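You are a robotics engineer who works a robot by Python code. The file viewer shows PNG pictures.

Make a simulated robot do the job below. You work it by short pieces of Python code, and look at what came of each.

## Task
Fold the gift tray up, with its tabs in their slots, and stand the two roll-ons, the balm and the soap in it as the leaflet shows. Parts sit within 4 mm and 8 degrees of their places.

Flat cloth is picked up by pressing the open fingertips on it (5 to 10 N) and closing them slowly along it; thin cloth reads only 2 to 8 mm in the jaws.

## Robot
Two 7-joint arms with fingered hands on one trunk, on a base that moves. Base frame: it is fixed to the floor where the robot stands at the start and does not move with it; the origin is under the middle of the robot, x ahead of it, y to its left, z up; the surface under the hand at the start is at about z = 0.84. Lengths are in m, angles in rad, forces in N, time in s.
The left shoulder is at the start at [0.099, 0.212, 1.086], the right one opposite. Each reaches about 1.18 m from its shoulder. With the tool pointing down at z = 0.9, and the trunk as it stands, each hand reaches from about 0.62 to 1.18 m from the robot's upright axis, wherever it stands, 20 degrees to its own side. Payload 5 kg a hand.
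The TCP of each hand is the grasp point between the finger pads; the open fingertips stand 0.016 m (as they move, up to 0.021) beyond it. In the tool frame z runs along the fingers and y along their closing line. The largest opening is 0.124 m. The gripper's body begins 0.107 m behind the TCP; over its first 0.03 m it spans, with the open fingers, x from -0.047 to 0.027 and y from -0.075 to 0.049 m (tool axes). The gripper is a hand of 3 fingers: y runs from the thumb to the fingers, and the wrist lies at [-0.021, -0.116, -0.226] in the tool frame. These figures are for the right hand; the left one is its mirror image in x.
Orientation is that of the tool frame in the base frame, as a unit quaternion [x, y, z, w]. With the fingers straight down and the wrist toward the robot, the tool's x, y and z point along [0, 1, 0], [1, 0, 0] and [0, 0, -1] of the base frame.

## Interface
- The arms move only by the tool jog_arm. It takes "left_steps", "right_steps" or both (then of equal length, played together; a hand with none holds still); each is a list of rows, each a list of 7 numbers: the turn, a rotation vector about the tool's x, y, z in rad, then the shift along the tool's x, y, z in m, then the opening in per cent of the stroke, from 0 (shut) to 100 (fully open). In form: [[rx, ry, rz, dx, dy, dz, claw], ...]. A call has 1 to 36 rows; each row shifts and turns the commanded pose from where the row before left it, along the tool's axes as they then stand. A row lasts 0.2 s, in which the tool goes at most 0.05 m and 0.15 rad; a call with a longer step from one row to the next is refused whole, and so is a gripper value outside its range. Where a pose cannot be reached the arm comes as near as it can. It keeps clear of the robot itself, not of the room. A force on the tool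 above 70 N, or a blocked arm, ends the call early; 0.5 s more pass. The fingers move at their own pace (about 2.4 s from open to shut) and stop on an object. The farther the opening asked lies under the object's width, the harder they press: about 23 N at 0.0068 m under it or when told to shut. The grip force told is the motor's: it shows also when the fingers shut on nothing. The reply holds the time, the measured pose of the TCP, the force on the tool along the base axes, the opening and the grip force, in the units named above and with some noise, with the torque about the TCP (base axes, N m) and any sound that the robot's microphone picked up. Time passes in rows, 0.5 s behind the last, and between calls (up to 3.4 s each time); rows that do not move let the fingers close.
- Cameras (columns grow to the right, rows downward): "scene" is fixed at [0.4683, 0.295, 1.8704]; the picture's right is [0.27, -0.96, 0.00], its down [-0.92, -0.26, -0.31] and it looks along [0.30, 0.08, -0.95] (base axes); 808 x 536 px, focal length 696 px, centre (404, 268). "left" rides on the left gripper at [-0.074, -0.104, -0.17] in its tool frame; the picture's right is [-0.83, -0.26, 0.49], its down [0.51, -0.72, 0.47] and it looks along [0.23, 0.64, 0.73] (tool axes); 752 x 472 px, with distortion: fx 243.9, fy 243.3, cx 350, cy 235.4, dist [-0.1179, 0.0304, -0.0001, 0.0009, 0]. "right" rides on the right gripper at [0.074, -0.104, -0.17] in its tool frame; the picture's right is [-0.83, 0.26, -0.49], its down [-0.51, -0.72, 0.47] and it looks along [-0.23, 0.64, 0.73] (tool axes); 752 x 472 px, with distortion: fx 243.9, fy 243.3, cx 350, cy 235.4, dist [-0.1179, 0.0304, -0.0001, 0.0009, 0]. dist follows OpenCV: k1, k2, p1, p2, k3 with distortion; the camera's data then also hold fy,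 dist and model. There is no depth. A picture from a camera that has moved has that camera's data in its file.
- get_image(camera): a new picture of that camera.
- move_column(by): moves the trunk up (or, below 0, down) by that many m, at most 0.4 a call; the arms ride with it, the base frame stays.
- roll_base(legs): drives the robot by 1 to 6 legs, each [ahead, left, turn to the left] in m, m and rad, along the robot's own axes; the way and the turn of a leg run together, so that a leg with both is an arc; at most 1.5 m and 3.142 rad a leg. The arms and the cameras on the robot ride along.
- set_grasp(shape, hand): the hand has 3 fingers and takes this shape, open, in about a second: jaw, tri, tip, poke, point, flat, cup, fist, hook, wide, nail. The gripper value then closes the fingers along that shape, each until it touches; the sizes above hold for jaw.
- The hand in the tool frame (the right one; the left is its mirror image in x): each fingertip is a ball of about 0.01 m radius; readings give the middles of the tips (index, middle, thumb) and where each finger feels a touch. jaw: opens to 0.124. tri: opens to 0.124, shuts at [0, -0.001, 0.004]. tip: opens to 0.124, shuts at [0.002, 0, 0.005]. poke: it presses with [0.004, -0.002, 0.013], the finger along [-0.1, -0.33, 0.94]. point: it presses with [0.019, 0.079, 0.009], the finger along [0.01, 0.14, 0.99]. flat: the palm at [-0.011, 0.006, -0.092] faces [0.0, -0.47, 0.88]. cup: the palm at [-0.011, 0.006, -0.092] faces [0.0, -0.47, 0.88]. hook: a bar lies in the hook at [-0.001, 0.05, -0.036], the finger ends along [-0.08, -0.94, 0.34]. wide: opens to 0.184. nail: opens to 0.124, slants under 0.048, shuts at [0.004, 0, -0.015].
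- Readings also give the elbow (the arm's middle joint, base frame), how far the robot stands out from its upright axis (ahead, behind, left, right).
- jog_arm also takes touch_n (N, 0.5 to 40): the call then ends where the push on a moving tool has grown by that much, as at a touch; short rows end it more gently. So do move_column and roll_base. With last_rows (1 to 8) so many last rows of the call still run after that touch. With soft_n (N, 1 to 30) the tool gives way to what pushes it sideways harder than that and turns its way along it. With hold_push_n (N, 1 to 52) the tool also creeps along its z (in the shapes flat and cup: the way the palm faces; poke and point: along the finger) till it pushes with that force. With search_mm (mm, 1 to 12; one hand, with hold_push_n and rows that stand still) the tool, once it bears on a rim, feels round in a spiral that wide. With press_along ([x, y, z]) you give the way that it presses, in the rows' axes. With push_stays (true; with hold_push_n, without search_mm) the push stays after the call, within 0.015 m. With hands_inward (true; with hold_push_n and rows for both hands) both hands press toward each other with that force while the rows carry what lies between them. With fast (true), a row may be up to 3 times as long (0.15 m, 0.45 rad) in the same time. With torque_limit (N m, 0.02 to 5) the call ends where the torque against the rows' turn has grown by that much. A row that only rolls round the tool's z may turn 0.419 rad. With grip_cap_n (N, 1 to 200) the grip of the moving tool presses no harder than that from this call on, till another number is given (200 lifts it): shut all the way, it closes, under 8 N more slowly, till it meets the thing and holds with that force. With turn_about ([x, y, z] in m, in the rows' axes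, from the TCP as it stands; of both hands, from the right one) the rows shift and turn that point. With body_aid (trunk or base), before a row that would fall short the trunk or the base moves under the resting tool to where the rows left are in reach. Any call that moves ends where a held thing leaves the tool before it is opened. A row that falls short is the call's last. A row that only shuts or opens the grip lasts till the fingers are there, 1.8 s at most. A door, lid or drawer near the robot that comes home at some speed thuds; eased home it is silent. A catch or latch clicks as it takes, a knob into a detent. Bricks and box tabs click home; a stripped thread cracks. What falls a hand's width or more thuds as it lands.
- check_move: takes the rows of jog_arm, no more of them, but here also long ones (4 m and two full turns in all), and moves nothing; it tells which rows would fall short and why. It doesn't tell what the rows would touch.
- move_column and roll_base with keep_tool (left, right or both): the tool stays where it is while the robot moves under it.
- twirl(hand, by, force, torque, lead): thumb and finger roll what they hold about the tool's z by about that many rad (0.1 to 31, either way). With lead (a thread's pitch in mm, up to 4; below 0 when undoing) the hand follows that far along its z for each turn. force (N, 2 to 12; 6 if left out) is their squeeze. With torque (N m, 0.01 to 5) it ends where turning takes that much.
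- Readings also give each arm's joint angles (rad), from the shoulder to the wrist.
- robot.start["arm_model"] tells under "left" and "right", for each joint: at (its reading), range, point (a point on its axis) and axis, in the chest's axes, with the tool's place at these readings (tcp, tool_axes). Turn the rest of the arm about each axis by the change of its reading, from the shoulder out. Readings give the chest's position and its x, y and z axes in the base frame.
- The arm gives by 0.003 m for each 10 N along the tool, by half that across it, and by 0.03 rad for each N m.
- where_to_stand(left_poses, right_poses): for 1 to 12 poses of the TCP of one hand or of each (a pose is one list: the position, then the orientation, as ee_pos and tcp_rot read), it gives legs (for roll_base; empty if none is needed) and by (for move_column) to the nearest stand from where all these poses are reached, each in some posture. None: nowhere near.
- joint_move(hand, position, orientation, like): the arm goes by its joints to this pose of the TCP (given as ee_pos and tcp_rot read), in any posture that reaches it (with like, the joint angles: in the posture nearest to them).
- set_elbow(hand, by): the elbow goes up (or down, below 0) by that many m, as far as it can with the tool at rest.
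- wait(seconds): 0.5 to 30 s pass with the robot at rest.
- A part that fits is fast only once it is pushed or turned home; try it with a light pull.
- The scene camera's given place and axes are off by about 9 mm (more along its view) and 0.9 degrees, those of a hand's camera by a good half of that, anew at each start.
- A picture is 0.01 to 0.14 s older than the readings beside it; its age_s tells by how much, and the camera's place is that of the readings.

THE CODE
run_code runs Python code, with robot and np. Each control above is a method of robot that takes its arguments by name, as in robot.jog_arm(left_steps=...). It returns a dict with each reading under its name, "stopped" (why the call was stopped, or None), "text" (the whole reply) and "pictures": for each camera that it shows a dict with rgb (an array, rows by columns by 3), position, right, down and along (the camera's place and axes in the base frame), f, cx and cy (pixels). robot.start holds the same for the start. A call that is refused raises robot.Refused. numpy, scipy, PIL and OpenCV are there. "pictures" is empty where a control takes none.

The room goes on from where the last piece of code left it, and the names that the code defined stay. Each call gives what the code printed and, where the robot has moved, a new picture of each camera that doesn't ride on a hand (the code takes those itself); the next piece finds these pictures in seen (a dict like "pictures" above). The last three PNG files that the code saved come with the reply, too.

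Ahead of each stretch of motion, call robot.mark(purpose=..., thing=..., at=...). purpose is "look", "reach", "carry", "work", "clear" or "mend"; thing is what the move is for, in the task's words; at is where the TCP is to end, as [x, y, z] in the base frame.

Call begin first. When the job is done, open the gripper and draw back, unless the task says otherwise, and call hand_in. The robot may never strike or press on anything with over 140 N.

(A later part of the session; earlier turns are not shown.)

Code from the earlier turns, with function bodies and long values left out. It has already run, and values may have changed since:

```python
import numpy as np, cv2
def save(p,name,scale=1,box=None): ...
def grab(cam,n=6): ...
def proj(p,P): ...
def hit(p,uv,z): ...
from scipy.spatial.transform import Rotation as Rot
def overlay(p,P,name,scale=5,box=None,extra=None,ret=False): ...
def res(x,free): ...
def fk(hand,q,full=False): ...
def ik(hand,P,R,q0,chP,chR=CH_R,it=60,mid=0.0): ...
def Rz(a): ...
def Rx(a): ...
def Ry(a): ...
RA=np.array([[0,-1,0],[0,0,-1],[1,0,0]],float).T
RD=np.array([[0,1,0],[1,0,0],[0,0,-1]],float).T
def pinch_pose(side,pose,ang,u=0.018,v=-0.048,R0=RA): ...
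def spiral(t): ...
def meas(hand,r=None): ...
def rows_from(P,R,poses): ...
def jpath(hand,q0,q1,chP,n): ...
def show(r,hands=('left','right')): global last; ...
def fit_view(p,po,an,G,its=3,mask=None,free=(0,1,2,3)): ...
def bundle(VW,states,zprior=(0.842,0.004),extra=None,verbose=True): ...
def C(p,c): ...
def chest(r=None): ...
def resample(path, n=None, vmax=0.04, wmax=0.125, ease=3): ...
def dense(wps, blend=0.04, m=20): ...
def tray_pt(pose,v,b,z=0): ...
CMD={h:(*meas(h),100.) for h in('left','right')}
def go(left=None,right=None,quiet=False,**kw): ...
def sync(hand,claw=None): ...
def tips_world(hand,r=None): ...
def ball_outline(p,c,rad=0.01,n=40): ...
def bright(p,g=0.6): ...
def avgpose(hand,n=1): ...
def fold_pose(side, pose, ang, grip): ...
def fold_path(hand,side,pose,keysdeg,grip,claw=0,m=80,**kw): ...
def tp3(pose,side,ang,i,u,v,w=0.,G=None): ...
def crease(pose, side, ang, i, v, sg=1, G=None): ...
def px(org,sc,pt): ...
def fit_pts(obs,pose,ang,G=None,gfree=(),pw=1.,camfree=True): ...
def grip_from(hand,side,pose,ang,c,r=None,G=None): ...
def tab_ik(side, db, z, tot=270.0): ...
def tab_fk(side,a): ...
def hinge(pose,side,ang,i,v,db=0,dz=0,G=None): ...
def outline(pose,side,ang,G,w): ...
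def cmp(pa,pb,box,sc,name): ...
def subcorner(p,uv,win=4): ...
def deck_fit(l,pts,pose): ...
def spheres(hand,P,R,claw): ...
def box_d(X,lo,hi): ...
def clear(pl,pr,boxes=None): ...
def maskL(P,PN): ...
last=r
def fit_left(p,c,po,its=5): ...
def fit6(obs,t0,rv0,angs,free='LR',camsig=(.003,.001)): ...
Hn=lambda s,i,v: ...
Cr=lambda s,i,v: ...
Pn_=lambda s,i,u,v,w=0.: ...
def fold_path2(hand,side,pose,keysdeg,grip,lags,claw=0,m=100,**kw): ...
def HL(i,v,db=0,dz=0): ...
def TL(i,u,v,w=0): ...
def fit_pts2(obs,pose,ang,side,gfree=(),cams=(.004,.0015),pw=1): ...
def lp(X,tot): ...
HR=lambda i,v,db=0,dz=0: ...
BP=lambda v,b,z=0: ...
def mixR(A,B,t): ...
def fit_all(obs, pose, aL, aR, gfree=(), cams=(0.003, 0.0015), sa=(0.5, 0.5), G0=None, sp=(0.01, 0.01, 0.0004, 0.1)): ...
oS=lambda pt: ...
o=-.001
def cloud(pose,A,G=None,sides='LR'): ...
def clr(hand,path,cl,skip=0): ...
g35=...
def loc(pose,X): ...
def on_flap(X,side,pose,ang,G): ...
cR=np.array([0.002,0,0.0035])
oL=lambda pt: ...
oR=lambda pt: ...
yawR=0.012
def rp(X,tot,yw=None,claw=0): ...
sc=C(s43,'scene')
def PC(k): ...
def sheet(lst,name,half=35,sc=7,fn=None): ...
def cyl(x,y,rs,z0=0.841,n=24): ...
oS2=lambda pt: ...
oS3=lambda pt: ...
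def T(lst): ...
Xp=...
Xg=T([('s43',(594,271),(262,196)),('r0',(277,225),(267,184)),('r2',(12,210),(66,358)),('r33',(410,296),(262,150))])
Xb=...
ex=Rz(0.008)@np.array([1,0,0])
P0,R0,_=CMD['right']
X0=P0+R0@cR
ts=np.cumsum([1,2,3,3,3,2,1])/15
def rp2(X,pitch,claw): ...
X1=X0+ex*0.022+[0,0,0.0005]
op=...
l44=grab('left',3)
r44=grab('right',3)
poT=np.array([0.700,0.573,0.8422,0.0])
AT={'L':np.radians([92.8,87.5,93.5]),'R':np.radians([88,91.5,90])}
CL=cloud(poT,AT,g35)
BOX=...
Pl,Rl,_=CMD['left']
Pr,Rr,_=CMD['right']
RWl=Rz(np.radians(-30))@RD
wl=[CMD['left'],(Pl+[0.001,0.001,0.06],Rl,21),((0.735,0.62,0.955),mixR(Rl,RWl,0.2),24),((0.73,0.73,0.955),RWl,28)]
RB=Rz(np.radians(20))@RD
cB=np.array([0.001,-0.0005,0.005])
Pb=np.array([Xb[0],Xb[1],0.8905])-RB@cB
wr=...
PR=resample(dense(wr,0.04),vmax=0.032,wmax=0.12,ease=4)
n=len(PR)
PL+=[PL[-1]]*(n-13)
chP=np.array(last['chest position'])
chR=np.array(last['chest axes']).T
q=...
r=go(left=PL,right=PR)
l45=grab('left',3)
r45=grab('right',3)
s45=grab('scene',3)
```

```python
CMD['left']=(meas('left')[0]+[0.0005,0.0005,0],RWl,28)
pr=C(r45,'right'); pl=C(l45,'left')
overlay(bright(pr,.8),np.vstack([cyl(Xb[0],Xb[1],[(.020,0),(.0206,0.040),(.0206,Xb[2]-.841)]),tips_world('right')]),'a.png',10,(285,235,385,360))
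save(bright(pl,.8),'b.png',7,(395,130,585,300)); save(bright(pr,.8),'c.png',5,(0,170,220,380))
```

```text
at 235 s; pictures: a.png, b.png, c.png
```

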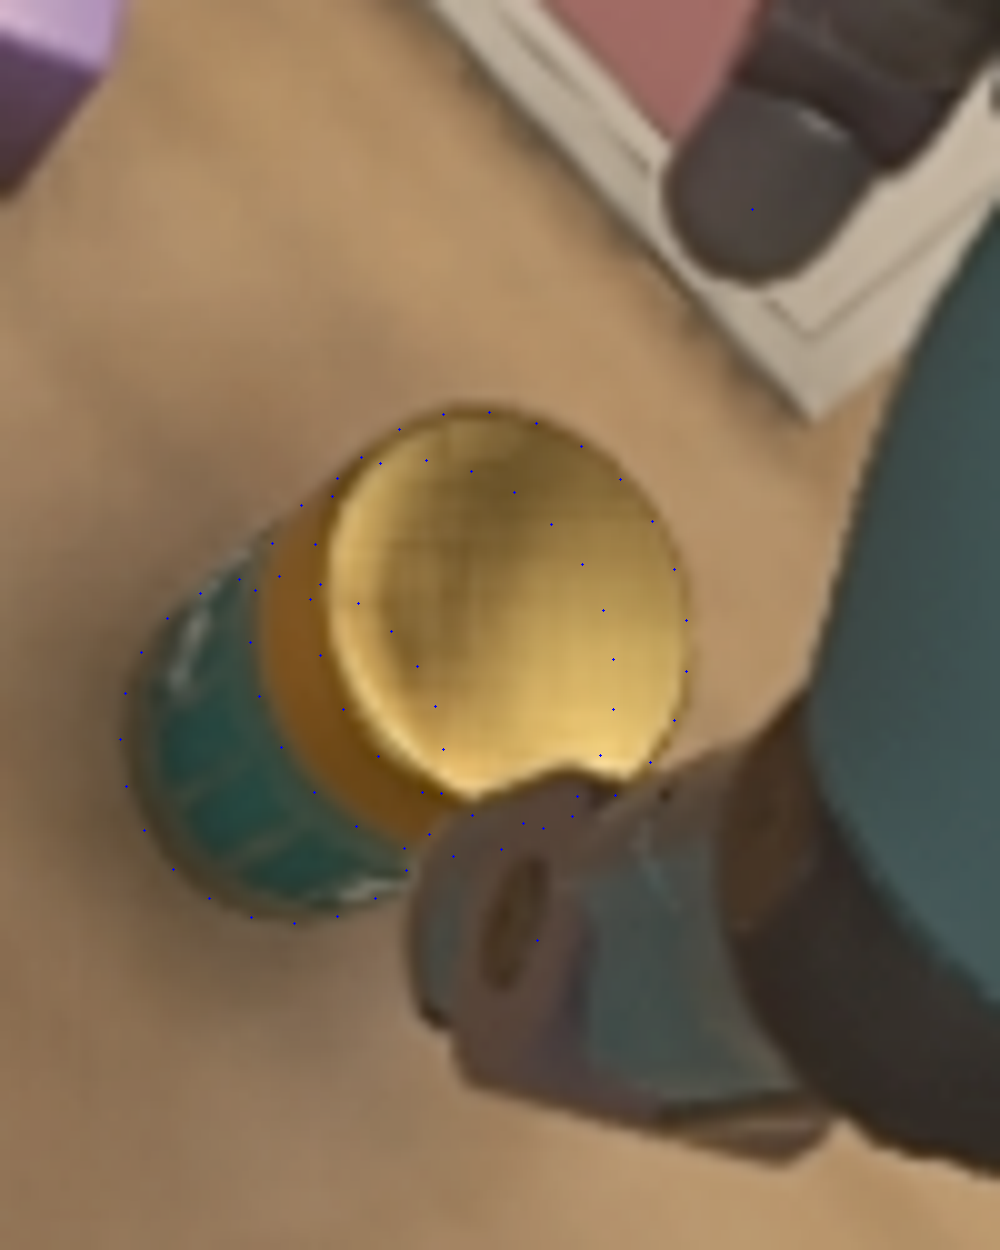

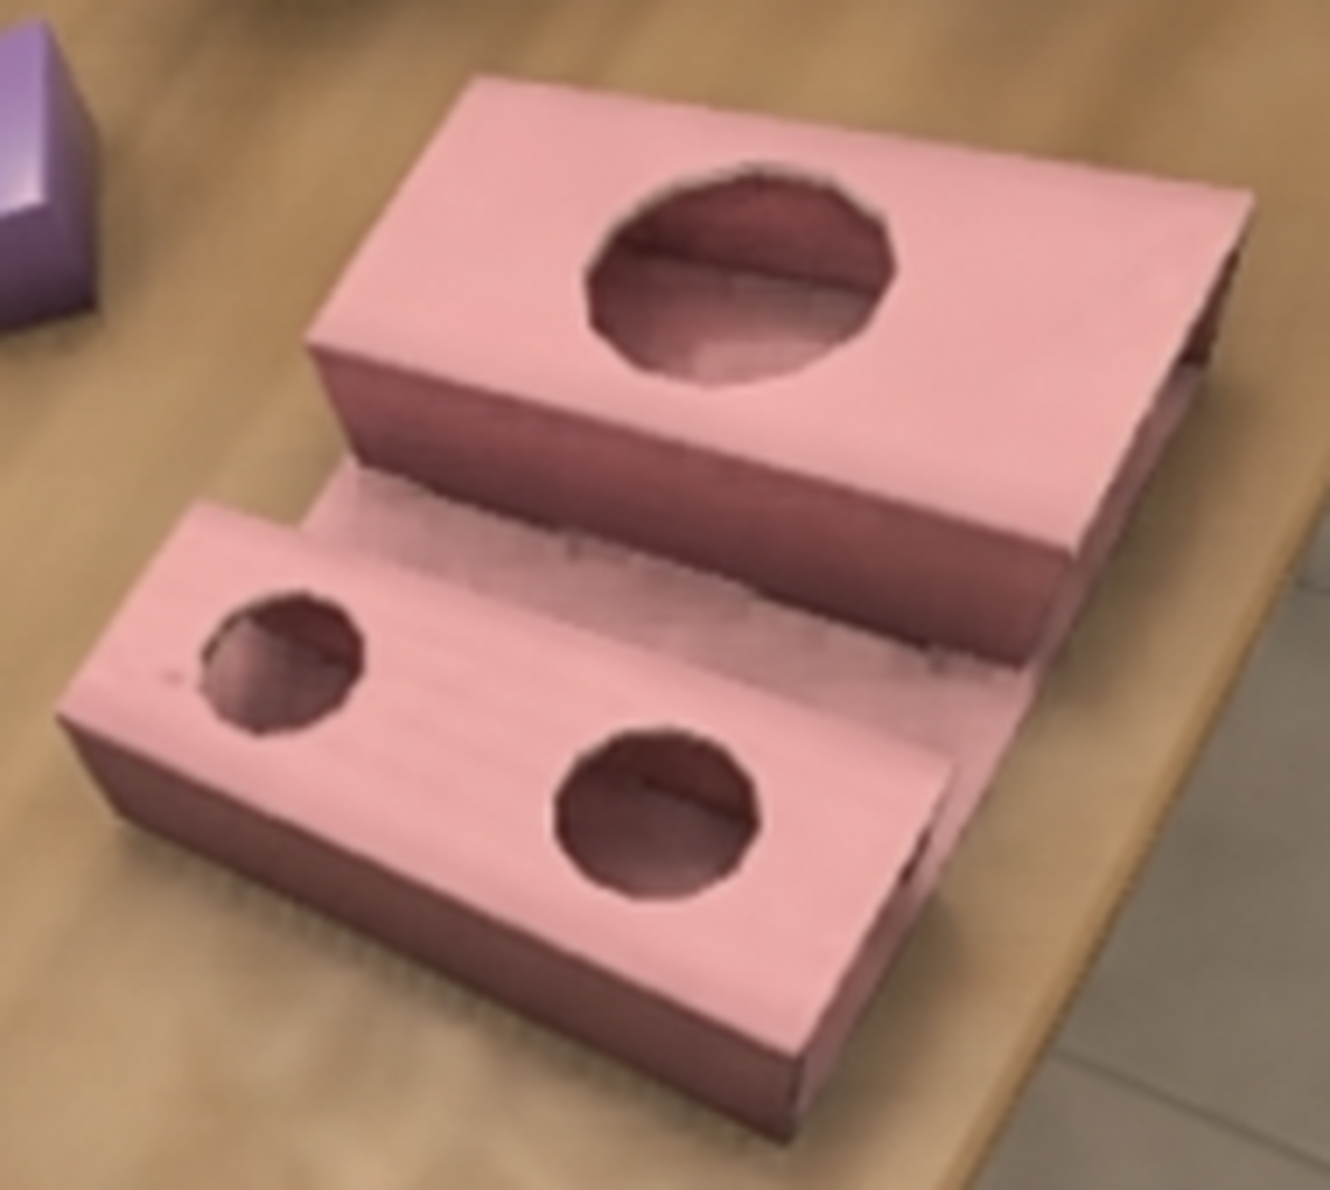

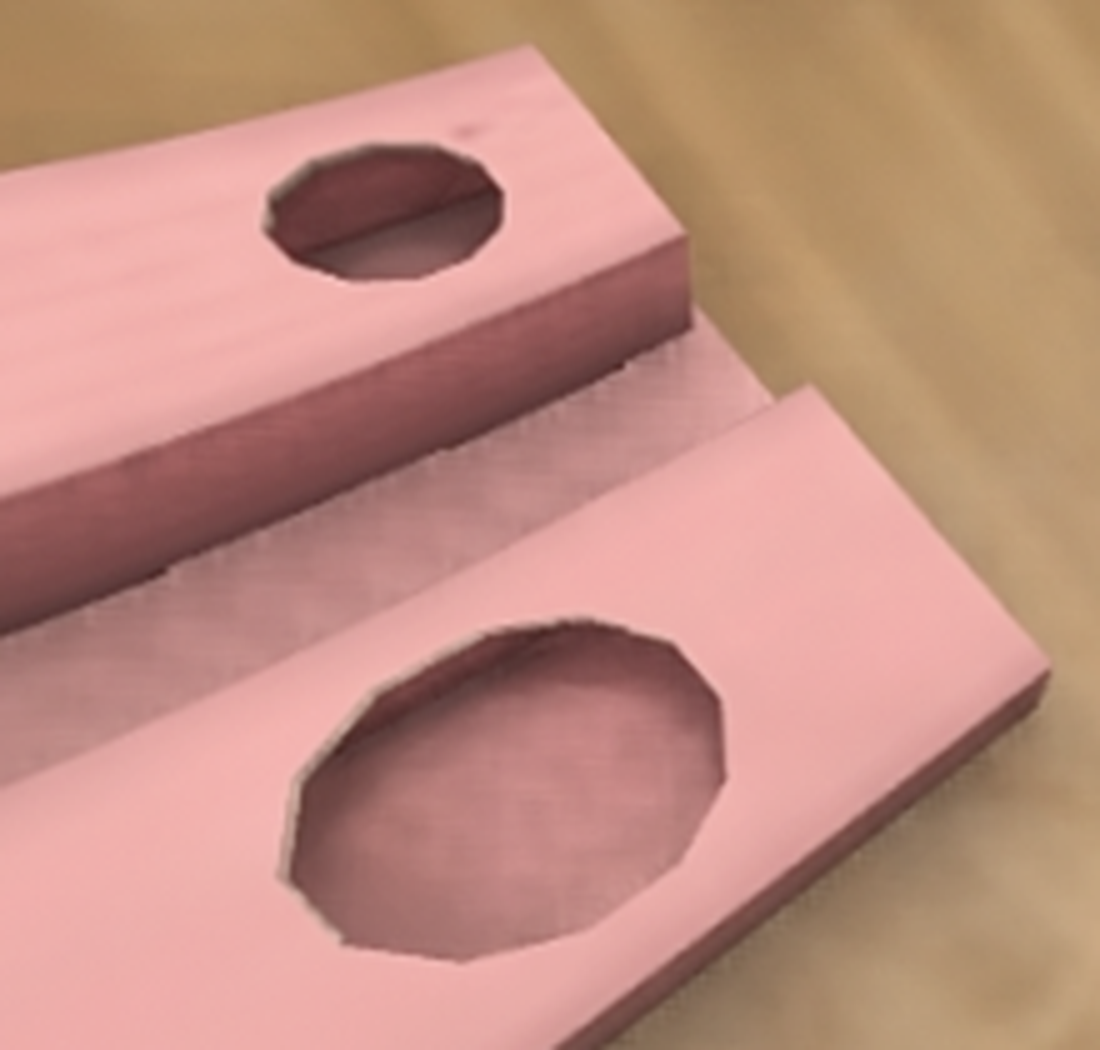

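```python
ps=C(s45,'scene'); oS=lambda pt:px((190,220),6,pt); oL=lambda pt:px((395,130),7,pt); oR=lambda pt:px((0,170),5,pt)
obs=[(ps,oS(a),b) for a,b in [((265,120),('L',1,0,.06,o)),((435,165),('L',1,'dL',.06,o)),((101,569),('L',1,0,-.06,o)),((279,617),('L',1,'dL',-.06,o)),((310,252),('L',1,'cL',.03,o)),((228,477),('L',1,'cL',-.03,o)),
  ((574,198),('R',1,'dR',.06,o)),((812,260),('R',1,0,.06,o)),((420,656),('R',1,'dR',-.06,o)),((668,724),('R',1,0,-.06,o)),((617,456),('R',1,'cR',0,o)),((682,748),('R',0,0,-.06,o))]]
obs+=[(pl,oL(a),b) for a,b in [((55,711),('L',1,0,.06,o)),((196,500),('L',1,'dL',.06,o)),((798,1055),('L',1,0,-.06,o)),((953,766),('L',1,'dL',-.06,o)),((282,662),('L',1,'cL',.03,o)),((657,812),('L',1,'cL',-.03,o)),
  ((305,343),('R',1,'dR',.06,o)),((477,75),('R',1,0,.06,o)),((1070,551),('R',1,'dR',-.06,o)),((1256,192),('R',1,0,-.06,o)),((118,817),('L',0,0,.06,o)),((790,1145),('L',0,0,-.06,o)),((359,464),('R',2,'fR',.057,o)),((1020,668),('R',2,'fR',-.057,o))]]
obs+=[(pr,oR(a),b) for a,b in [((531,43),('L',1,0,.06,o)),((688,234),('L',1,'dL',.06,o)),((810,384),('R',1,'dR',.06,o)),((1052,667),('R',1,0,.06,o)),((692,327),('L',2,'fL',.057,o))]]
po45,A45,g45,cc=fit_all(obs,poT,AT['L'],AT['R'],('cL','cR','dL','dR'),G0=g35,sa=(0.05,0.05))
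H={'balm':tp3(po45,'R',A45['R'],1,g45['cR'],0,o,g45),'green':tp3(po45,'L',A45['L'],1,g45['cL'],.03,o,g45),'purple':tp3(po45,'L',A45['L'],1,g45['cL'],-.03,o,g45)}
for k,v in H.items(): print(k,v.round(4),loc(po45,v).round(4))
Pb2=np.array([Xb[0]+0.0002,Xb[1],0.8905])-RB@np.array([0.0002,-0.0005,0.0045])
path=resample(dense([CMD['right'],(Pb2,RB,45)]),n=5,ease=2)
robot.mark(purpose='reach',thing='balm',at=Pb2.tolist())
r=go(right=path+[(Pb2,RB,45),(Pb2,RB,20)],grip_cap_n=12)
l46=grab('left',2); r46=grab('right',2)
overlay(bright(C(r46,'right'),.8),np.vstack([cyl(Xb[0],Xb[1],[(.020,0),(.0206,0.040),(.0206,Xb[2]-.841)]),tips_world('right')]),'a.png',9,(285,235,395,360))
overlay(bright(C(l46,'left'),.8),np.vstack([cyl(Xb[0],Xb[1],[(.020,0),(.0206,0.040),(.0206,Xb[2]-.841)]),tips_world('right')]),'b.png',9,(380,30,490,140))
```

```text
pose [0.699  0.5749 0.8422 0.0051] +- [0.0011 0.0012 0.0004 0.0025]
L [92.1 89.5 93.6] +- [0.7 1.  1.1] sum 275.2 tab db,z [-0.7 -1.9] crease3 [25.3 34.5]
R [86.2 94.3 90.7] +- [0.8 1.  0.9] sum 271.3 tab db,z [-2.  -2.9] crease3 [-10.4  34.4]
{'cL': 22.4, 'cR': 31.5, 'dL': 44.8, 'dR': 63.3}
[[0.0, 0.1], [0.1, 0.0], [-0.1, 0.1], [-0.4, 0.0], [0.1, 0.1], [0.3, 0.1], [-0.4, 0.3], [0.3, 0.1], [-0.5, -0.3], [-0.1, -0.7], [0.3, -0.2], [0.3, 0.3], [-0.2, -0.2], [0.3, 0.2], [0.0, -0.5], [0.8, -0.2], [-0.2, 0.3], [-0.4, 0.2], [-0.1, -0.1], [-0.2, 0.3], [0.5, -0.3], [-0.1, 0.4], [-0.5, -0.5], [-0.4, 0.0], [0.2, -0.0], [0.3, 0.4], [0.1, 0.2], [-0.6, -0.2], [0.2, 0.4], [0.1, -0.4], [-0.1, 0.0]]
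[[ 0.0003  0.0002  0.0001 -0.0001 -0.0001  0.0001]
 [ 0.     -0.     -0.0028  0.0001 -0.0003 -0.0009]
 [-0.0004  0.0001  0.0015 -0.      0.      0.0007]]
balm [0.6992 0.5327 0.8779] [ 0.     -0.0422  0.0357]
green [0.7287 0.6228 0.8783] [0.03   0.0477 0.0361]
purple [0.6687 0.6225 0.8783] [-0.03    0.0477  0.0361]
t 238.1 stopped: None
right pos [0.8409, 0.43, 0.895] rot [0.573, 0.82, -0.001, 0.001] F [-0.2, -0.3, 1.0] T [0.0, 0.01, 0.02] open 0.0365 grip 12.0
   tips [[0.0021, 0.0277, 0.0051], [-0.0119, -0.0045, -0.0645], [0.0, -0.0283, 0.003]] q [2.304, 0.438, -1.71, 1.005, 1.534, -0.911, 0.271]
  > left_mean force: [-0.02, -0.31, -0.07]
  > right_mean force: [-0.02, -0.05, -0.07]
  > right_touch: [[0.0012, 0.0201, 0.0053], -, [0.0011, -0.02, 0.0042]]
  > right joints allow a turn about the tool's z of: [1.571, -0.873]
right off by mm [-1.2 -0.5  0. ] deg [-0.16 -0.03  0.11]
at 238 s; pictures: scene, a.png, b.png
```

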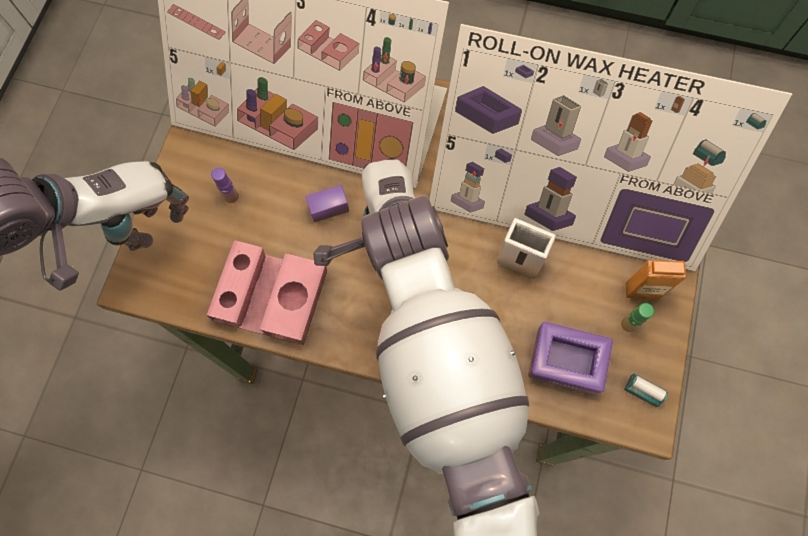

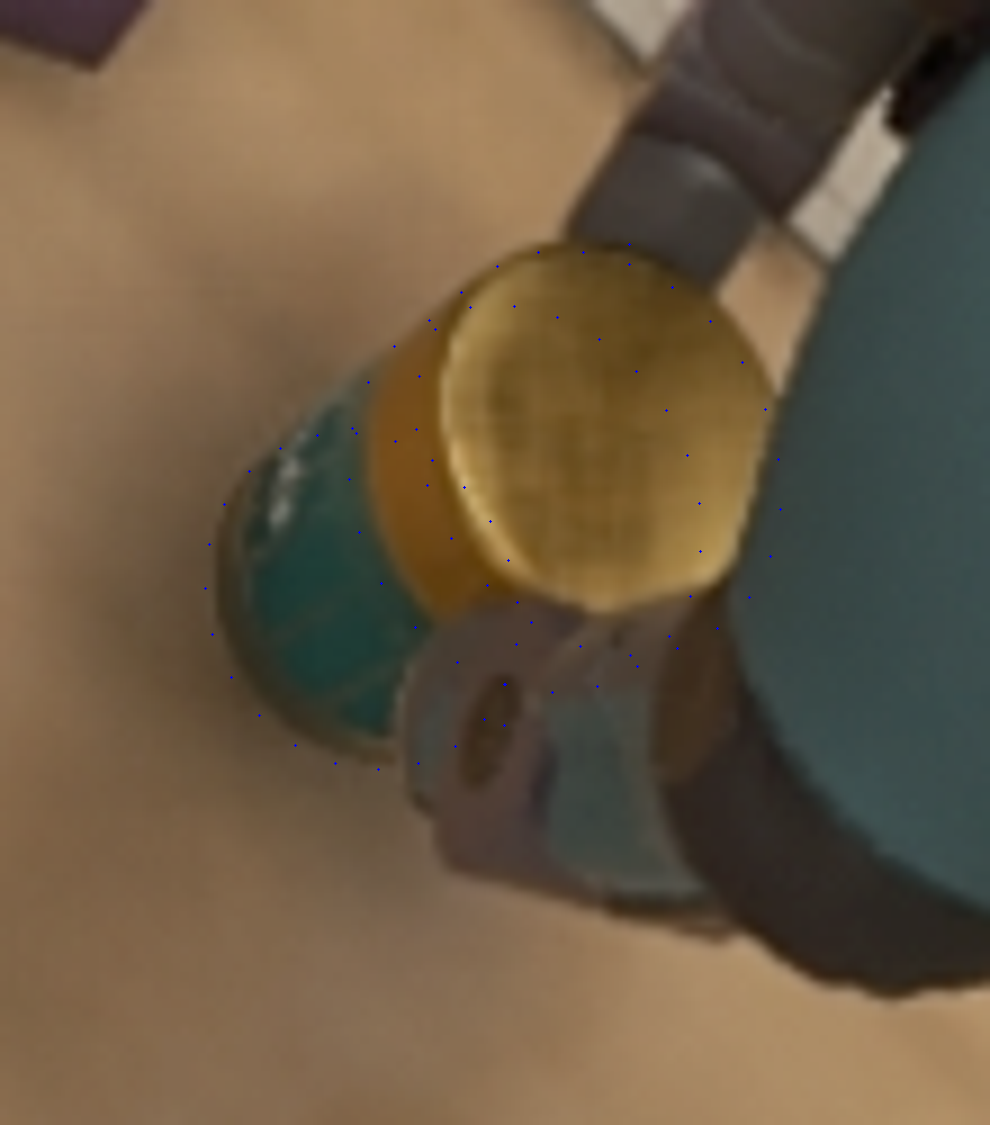

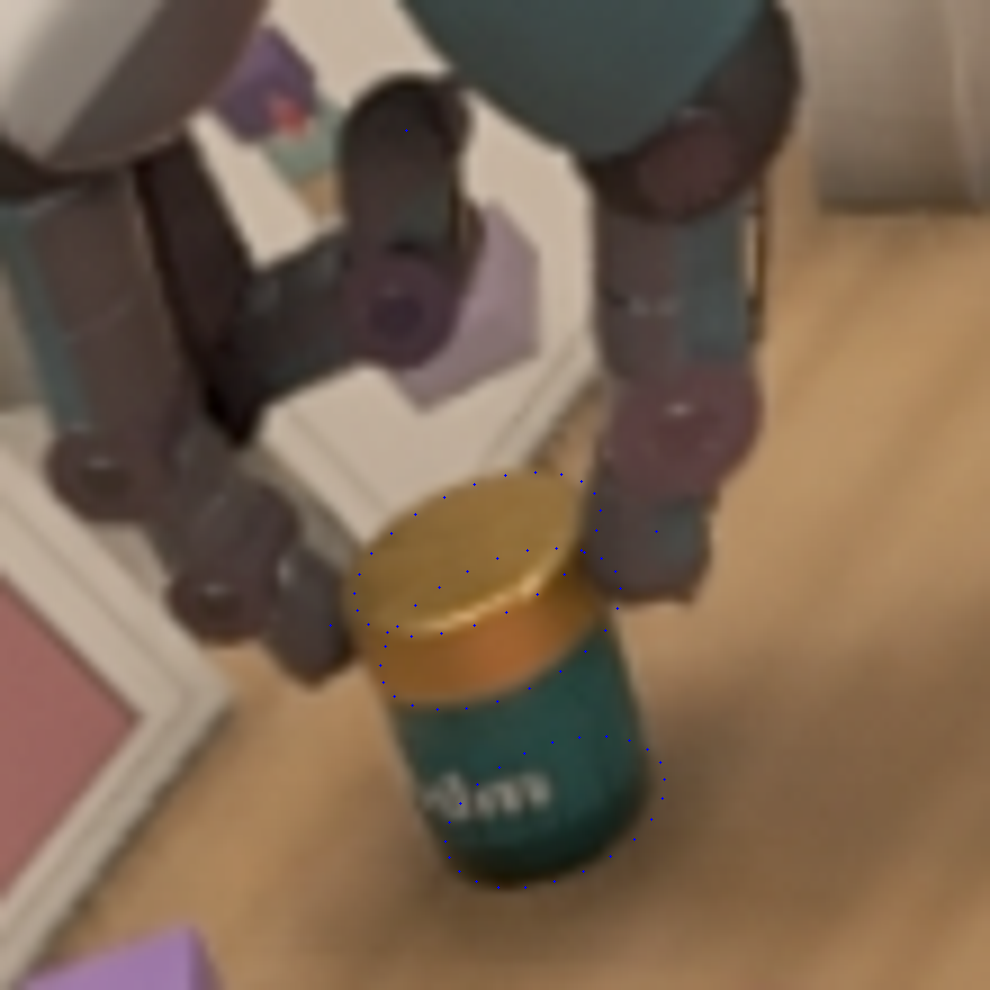

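```python
P,R=meas('right'); hb=R.T@(np.array([Xb[0],Xb[1],0.841])-P); print('bottom in tool',hb.round(4))
off=P-CMD['right'][0]
tgt=np.array([H['balm'][0],H['balm'][1]+0.0005,0.8835]); Ph=tgt-R@hb
P0=CMD['right'][0]
wr=[CMD['right'],(P0+[0,0,0.065],RB,20),(Ph+[0,0,0.025],RB,20),(Ph,RB,20)]
PR=resample(dense(wr,0.03),vmax=0.03,ease=4); print(len(PR),Ph); clear([CMD['left']],PR)
robot.mark(purpose='carry',thing='balm',at=(Ph-[0,0,0.04]).tolist())
r=go(right=PR)
l47=grab('left',3); r47=grab('right',3)
def held(hand,hb,rs,axis=None):
    P,R=meas(hand); X=P+R@hb; return X,cyl(X[0],X[1],rs,z0=X[2])
X,cy=held('right',hb,[(.0197,0),(.0206,0.040),(.0206,.055)]); print('bottom',X.round(4),'rel hole',(X-H['balm']).round(4))
hole=cyl(H['balm'][0],H['balm'][1],[(.0224,0)],z0=H['balm'][2])
overlay(bright(C(r47,'right'),.8),cy,'a.png',9,(275,235,395,370),extra=proj(C(r47,'right'),hole))
overlay(bright(C(l47,'left'),.8),cy,'b.png',9,(455,85,575,200),extra=proj(C(l47,'left'),hole))
```

```text
bottom in tool [0.0004 0.0007 0.054 ]
12 [0.69868072 0.53270931 0.9375    ]
hands [202, 205, 210, 211, 193, 171, 150, 131, 115, 105, 103, 103]
L [88, 88, 88, 88, 88, 88, 88, 88, 88, 88, 88, 88]
R [19, 19, 19, 31, 53, 72, 80, 92, 104, 99, 86, 80]
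t 241.1 stopped: None
right pos [0.6973, 0.5339, 0.9353] rot [0.573, 0.82, -0.001, 0.001] F [1.0, -0.1, -0.6] T [0.01, 0.02, 0.01] open 0.0365 grip 11.5
   tips [[0.0006, 0.0271, 0.005], [-0.0125, -0.0028, -0.0712], [0.0, -0.0283, 0.003]] q [2.449, 0.524, -1.787, 1.532, 1.349, -0.993, 0.778]
  > right_touch: [[0.0009, 0.02, 0.0039], -, [0.0001, -0.0207, 0.0034]]
  > right joints allow a turn about the tool's z of: [2.618, -2.094]
right off by mm [-1.4  1.2 -2.2] deg [-0.16 -0.03  0.11]
bottom [0.6978 0.5344 0.8813] rel hole [-0.0014  0.0017  0.0034]
at 241 s; pictures: scene, a.png, b.png
```

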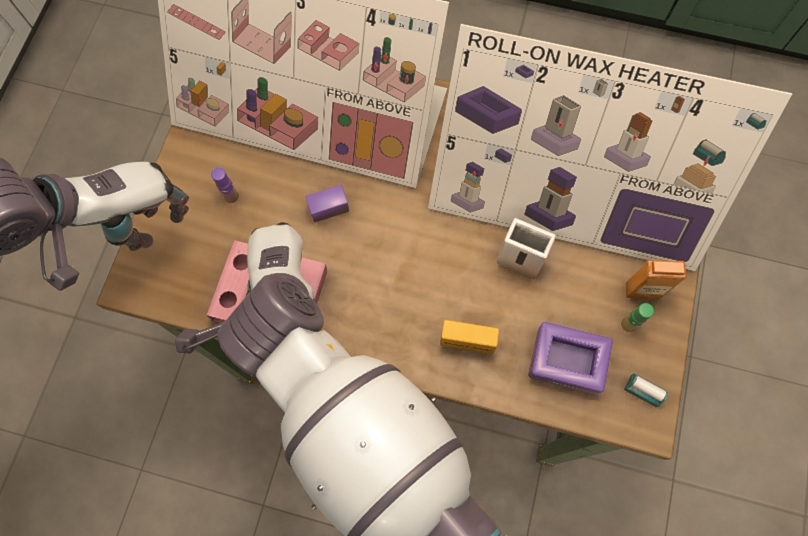

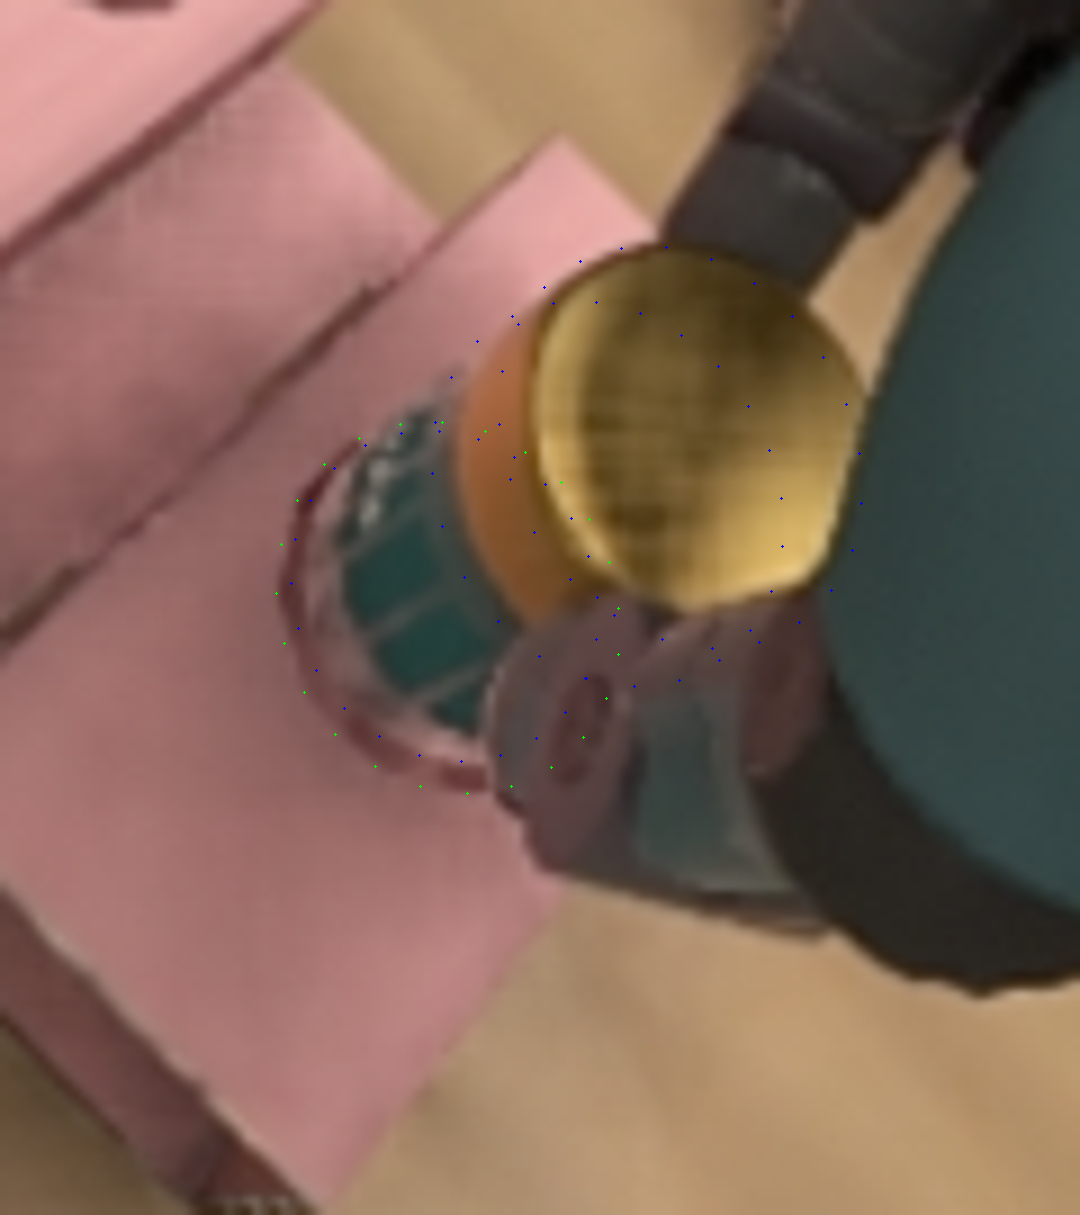

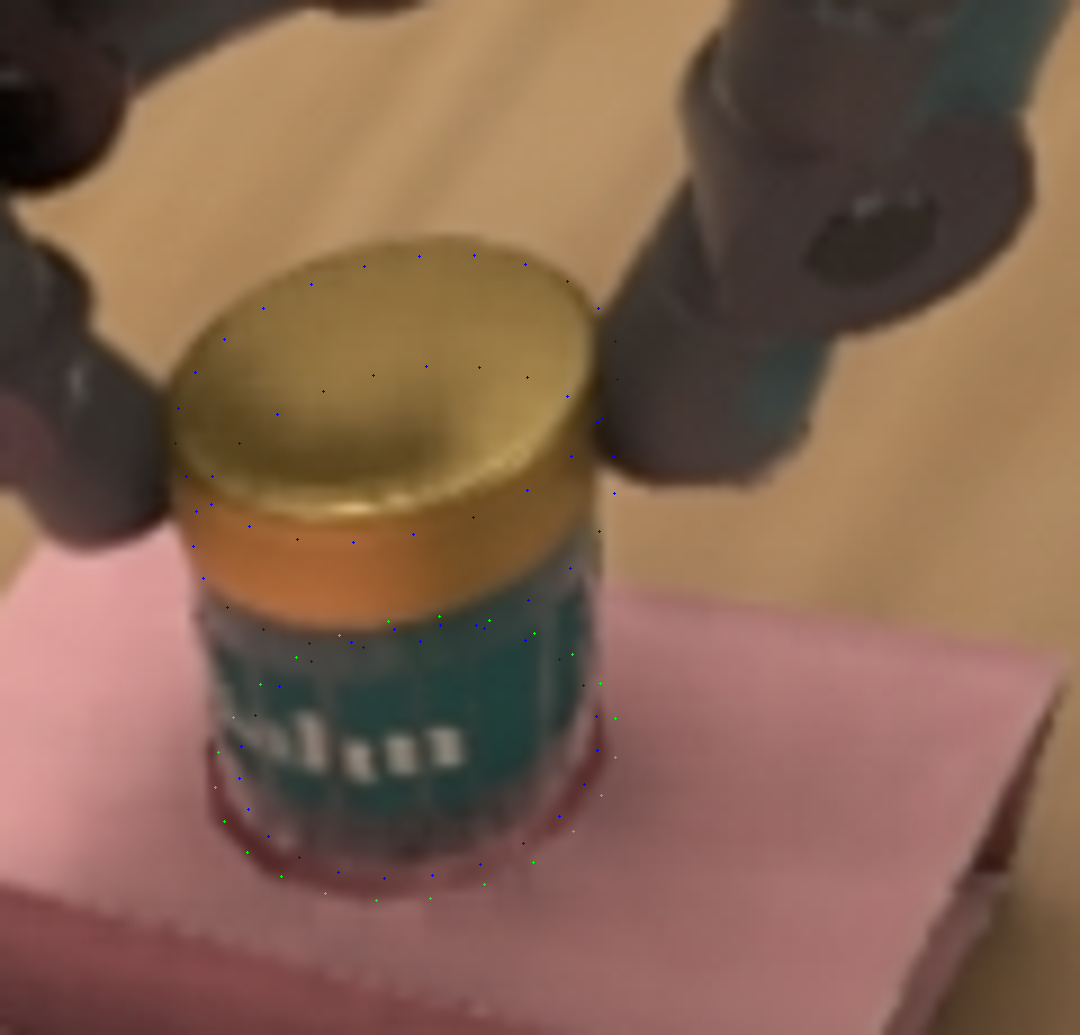

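```python
P0=CMD['right'][0]+np.array([0.0008,-0.0008,0])
dz=[0.001,0.004,0.008,0.013,0.018,0.023,0.028,0.032,0.0345,0.036,0.0372,0.0382,0.0392,0.0402,0.041]
path=[(P0-[0,0,d],RB,20) for d in dz]
r=go(right=path,touch_n=2.5)
X,cy=held('right',hb,[(.0197,0),(.0206,0.040),(.0206,.055)]); print('bottom',X.round(4),'rel hole',(X-H['balm']).round(4))
l48=grab('left',2)
save(bright(l48,.8),'b.png',7,(395,100,585,300))
```

```text
t 244.6 stopped: stopped in row 15 (right hand): the force on the tool changed by as much as was asked; the commanded pose now lies on the row's line, as far along as the tool got
right pos [0.6979, 0.5317, 0.8972] rot [0.573, 0.82, -0.001, 0.001] F [0.8, 1.3, -0.1] T [0.0, 0.01, 0.0] open 0.0365 grip 11.9
   tips [[0.0006, 0.0271, 0.005], [-0.0125, -0.0028, -0.0712], [0.0, -0.0283, 0.003]] q [2.423, 0.525, -1.817, 1.541, 1.309, -0.951, 0.808]
  > right_touch: [[0.0019, 0.0207, 0.0052], -, [-0.0002, -0.0197, 0.0042]]
  > right joints allow a turn about the tool's z of: [2.618, -2.094]
  > stopped in row 15 (right hand): the force on the tool changed by as much as was asked; the commanded pose now lies on the row's line, as far along as the tool got
right off by mm [-1.6 -0.2  0.7] deg [-0.16 -0.03  0.11]
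bottom [0.6984 0.5322 0.8432] rel hole [-0.0008 -0.0005 -0.0347]
at 245 s; pictures: scene, b.png
```

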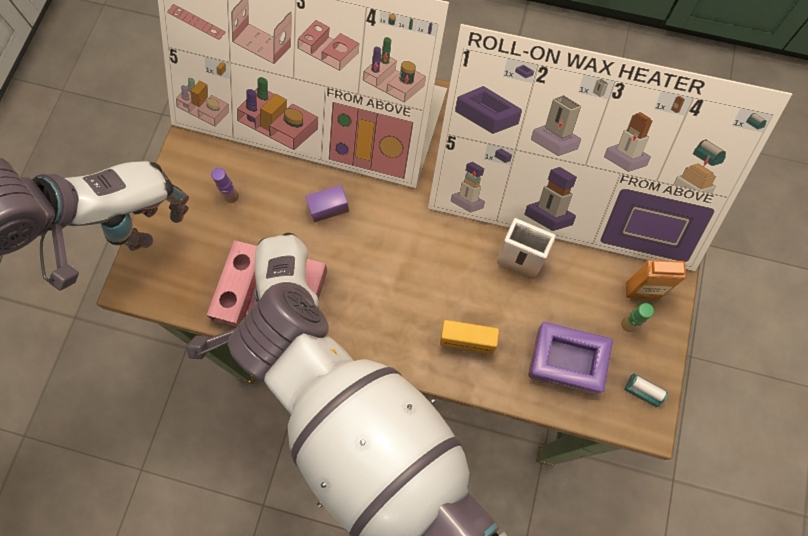

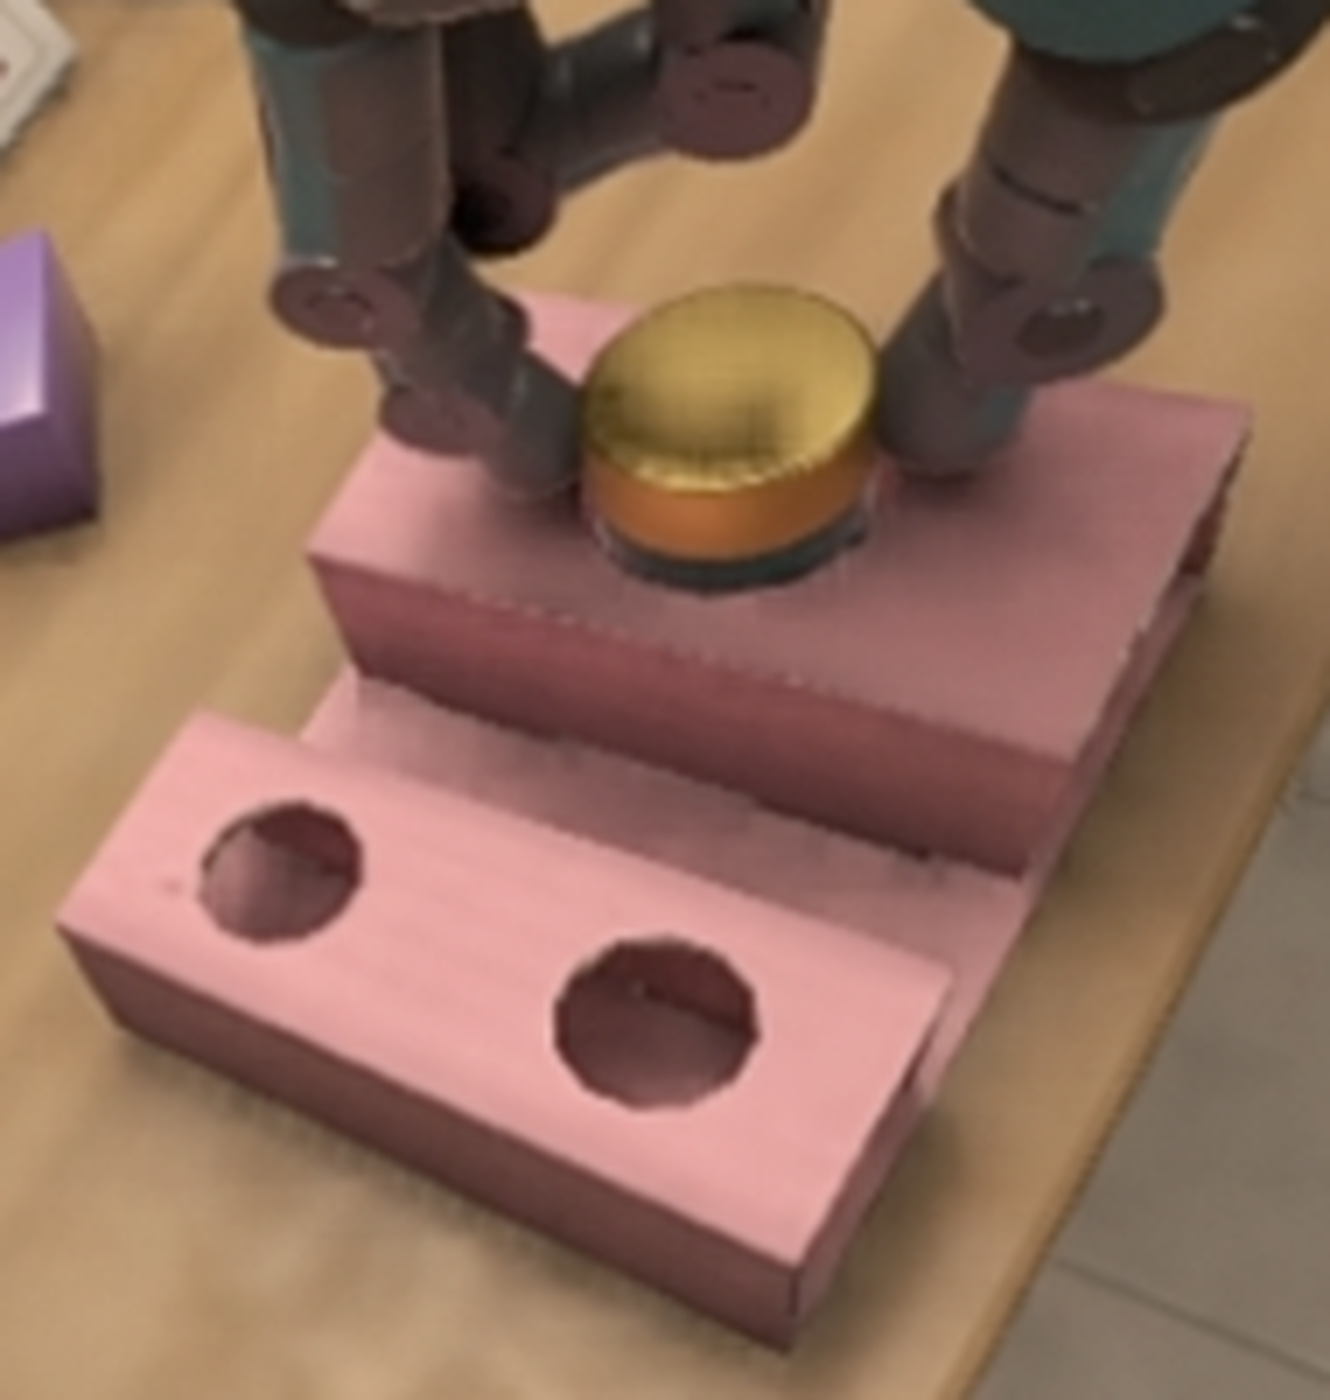

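```python
b0=hit(sc,oS3((1212,524)),.841); print(b0)
for h in (.10,.11,.12,.13): print(h,[hit(sc,oS3(q),.841+h).round(3)[:2].tolist() for q in[(1345,403),(1562,407),(1340,303),(1560,310)]])
for q in [(705,670),(1128,775),(1075,1090),(632,975)]: print(hit(sc,oS3(q),.878).round(3))
BOX['cart']=([0.836,0.0,0.84],[0.875,0.056,0.965])
CMD['right']=(meas('right')[0]+[0.001,0,0],RB,20)
chP=np.array(last['chest position']); chR=np.array(last['chest axes']).T
cG=np.array([0.001,-0.0005,0.0042])
XG=np.array([Xg[0],Xg[1],Xg[2]-0.011])
def RT(psi,al,hand='right'):
    # fingers down, turned by psi about the upright, then leaned about the closing line
    return Rz(np.radians(psi))@RD@Ry(np.radians(al))
for psi,al in[(90,0),(90,-20),(90,-35),(70,-30),(60,-20),(45,0),(-90,30)]:
    R=RT(psi,al); P=XG-R@cG; X,rr=spheres('right',P,R,28)
    q,e=ik('right',P,R,np.array(last['right_joint angles']),chP,chR,it=200)
    print(psi,al,'z',R[:,2].round(2),'cart',round(float((box_d(X,*BOX['cart'])-rr).min()),3),'q',q.round(2),round(e,4))
```

```text
[0.83776936 0.05202333 0.841     ]
0.1 [[0.838, 0.051], [0.85, 0.003], [0.862, 0.056], [0.874, 0.007]]
0.11 [[0.834, 0.054], [0.846, 0.006], [0.858, 0.059], [0.869, 0.01]]
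0.12 [[0.83, 0.057], [0.842, 0.009], [0.854, 0.061], [0.865, 0.013]]
0.13 [[0.826, 0.059], [0.838, 0.013], [0.849, 0.064], [0.861, 0.016]]
[0.757 0.172 0.878]
[0.758 0.07  0.878]
[0.68  0.069 0.878]
[0.68  0.174 0.878]
90 0 z [ 0.  0. -1.] cart 0.02 q [ 2.24  0.61 -1.35  0.4   2.02 -1.75 -1.68] 0.0797
90 -20 z [ 0.34 -0.   -0.94] cart 0.025 q [ 2.23  0.62 -1.41  0.35  2.13 -1.53 -1.94] 0.0137
90 -35 z [ 0.57 -0.   -0.82] cart 0.025 q [ 2.19  0.83 -1.43  0.73  2.23 -1.22 -1.99] 0.0001
70 -30 z [ 0.47 -0.17 -0.87] cart 0.021 q [ 2.25  0.9  -1.56  0.94  2.08 -0.97 -1.51] 0.0001
60 -20 z [ 0.3  -0.17 -0.94] cart 0.016 q [ 2.27  0.83 -1.58  0.82  2.04 -1.06 -1.28] 0.0
45 0 z [ 0.  0. -1.] cart -0.008 q [ 2.27  0.58 -1.55  0.28  2.11 -1.34 -1.13] 0.0001
-90 30 z [ 0.5   0.   -0.87] cart 0.026 q [ 2.35  0.83 -1.79  1.27  0.89 -1.4   2.28] 0.0
at 245 s; pictures: none, as the robot has not moved
```

```python
def level(R,d):
    w=R@np.array(d); h=np.array([w[0],w[1],0]); ax=np.cross(w,h); ax/=np.linalg.norm(ax)
    return Rot.from_rotvec(ax*np.arccos(w@h/np.linalg.norm(w)/np.linalg.norm(h))).as_matrix()@R
BOX['cart']=([0.838,0.0,0.84],[0.875,0.056,0.95]); BOX['soap']=([0.69,0.225,0.84],[0.73,0.312,0.895]); BOX['leaf1']=([0.945,0.40,0.84],[1.1,0.85,1.1]); BOX['leaf2']=([0.915,-0.06,0.84],[1.1,0.385,1.1])
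RG=level(RT(60,-30),(0.0015,0.0365,0.002)); PG=XG-RG@cG
cP=np.array([-0.001,-0.0005,0.0042]); XP=np.array([Xp[0],Xp[1],Xp[2]-0.011])
RP=level(RT(-25,0),(-0.0012,0.0365,0.0022)); PP=XP-RP@cP
P0=CMD['right'][0]
op=[(P0+[0,0,0.0005],RB,36),(P0+[0,0,0.0015],RB,42),(P0+[0,0,0.006],RB,42),(P0+[0,0,0.018],RB,42),(P0+[0,-0.002,0.034],RB,42)]
wr=[op[-1],(P0+[0,-0.03,0.085],RB,40),((0.735,0.22,0.99),mixR(RB,RG,0.7),30),(PG-RG[:,2]*0.075,RG,28),(PG-RG[:,2]*0.04,RG,28)]
PR=resample(dense(wr,0.05),vmax=0.04,ease=4); n=len(PR); print(n)
wl=[CMD['left'],(PP+[-0.04,0.015,0.05],RP,28),(PP+[0,0,0.036],RP,28)]
PL=resample(dense(wl,0.04),n=n-6,ease=5); PL=[CMD['left']]*3+PL+[PL[-1]]*3
clear(PL,PR)
ck=robot.check_move(left_steps=rows_from(*CMD['left'][:2],[CMD['left']]*5+PL+[(PP,RP,28)]),right_steps=rows_from(*CMD['right'][:2],op+PR+[(PG,RG,28)]))['text']; print(ck[:300])
if ck.startswith('every row'):
    robot.mark(purpose='clear',thing='balm',at=op[-1][0].tolist())
    r=go(right=op)
    robot.mark(purpose='reach',thing='green roll-on (right hand) and purple roll-on (left hand)',at=PG.tolist())
    r=go(left=PL,right=PR)
    l49=grab('left',3); r49=grab('right',3); s49=grab('scene',3)
    RS=[(.0107,0.001),(.0107,.054),(.0098,.058),(.0098,.0826)]
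    overlay(bright(C(r49,'right'),.8),np.vstack([cyl(Xg[0],Xg[1],RS),tips_world('right')]),'a.png',7,(260,220,410,390))
    overlay(bright(C(l49,'left'),.8),np.vstack([cyl(Xp[0],Xp[1],RS),tips_world('left')]),'b.png',7,(290,220,440,390))
    save(s49,'c.png',6,(190,220,350,370))
```

```text
17
hands [111, 120, 142, 179, 214, 245, 275, 306, 337, 360, 388, 418, 451, 485, 511, 520, 524]
L [88, 88, 88, 89, 90, 93, 96, 100, 87, 71, 58, 49, 43, 40, 40, 40, 40]
R [81, 98, 117, 124, 114, 88, 74, 73, 74, 76, 74, 69, 71, 77, 56, 43, 38]
every row is in reach
left fingertips at the last pose, as now bent (base frame): [[0.863, 0.678, 0.914], [0.838, 0.703, 0.973], [0.814, 0.701, 0.912]]
right fingertips at the last pose, as now bent (base frame): [[0.811, 0.068, 0.916], [0.771, 0.051, 0.987], [0.784, 0.02, 0.915]]
t 247.4 stopped: None
right pos [0.6994, 0.5294, 0.9323] rot [0.573, 0.82, -0.001, 0.001] F [-0.1, 0.1, 0.6] T [-0.01, -0.03, 0.02] open 0.0525 grip 0.1
   tips [[-0.0004, 0.0357, 0.0053], [-0.013, -0.0048, -0.0574], [0.0002, -0.0376, 0.0028]] q [2.447, 0.529, -1.784, 1.532, 1.346, -0.991, 0.773]
  > right joints allow a turn about the tool's z of: [2.618, -2.094]
right off by mm [ 0.5 -0.3  1.1] deg [-0.16 -0.03  0.11]
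t 251.3 stopped: None
left pos [0.8403, 0.6891, 0.9543] rot [0.844, 0.535, 0.017, 0.023] F [0.7, 0.3, -0.9] T [0.04, 0.01, -0.02] open 0.0339 grip 0.0
   tips [[-0.001, 0.0252, 0.0056], [0.0112, -0.0036, -0.056], [0.0001, -0.0287, 0.0025]] q [2.046, 0.415, -0.981, 1.019, 1.119, -1.225, 0.035]
right pos [0.7789, 0.0534, 0.955] rot [0.258, 0.93, -0.037, 0.259] F [1.2, -0.2, -0.5] T [0.0, 0.01, 0.02] open 0.0349 grip 0.1
   tips [[0.0002, 0.027, 0.0048], [-0.0129, -0.0039, -0.057], [0.0, -0.0281, 0.0036]] q [2.307, 0.993, -1.587, 1.147, 1.929, -0.852, -1.168]
  > left joints allow a turn about the tool's z of: [0.698, -1.92]
  > right joints allow a turn about the tool's z of: [0.524, -1.92]
left off by mm [0.9 0.  1.5] deg [ 0.39  0.01 -0.25]
right off by mm [1.3 1.5 3.5] deg [-0.23 -0.05 -0.02]
at 251 s; pictures: scene, a.png, b.png, c.png
```

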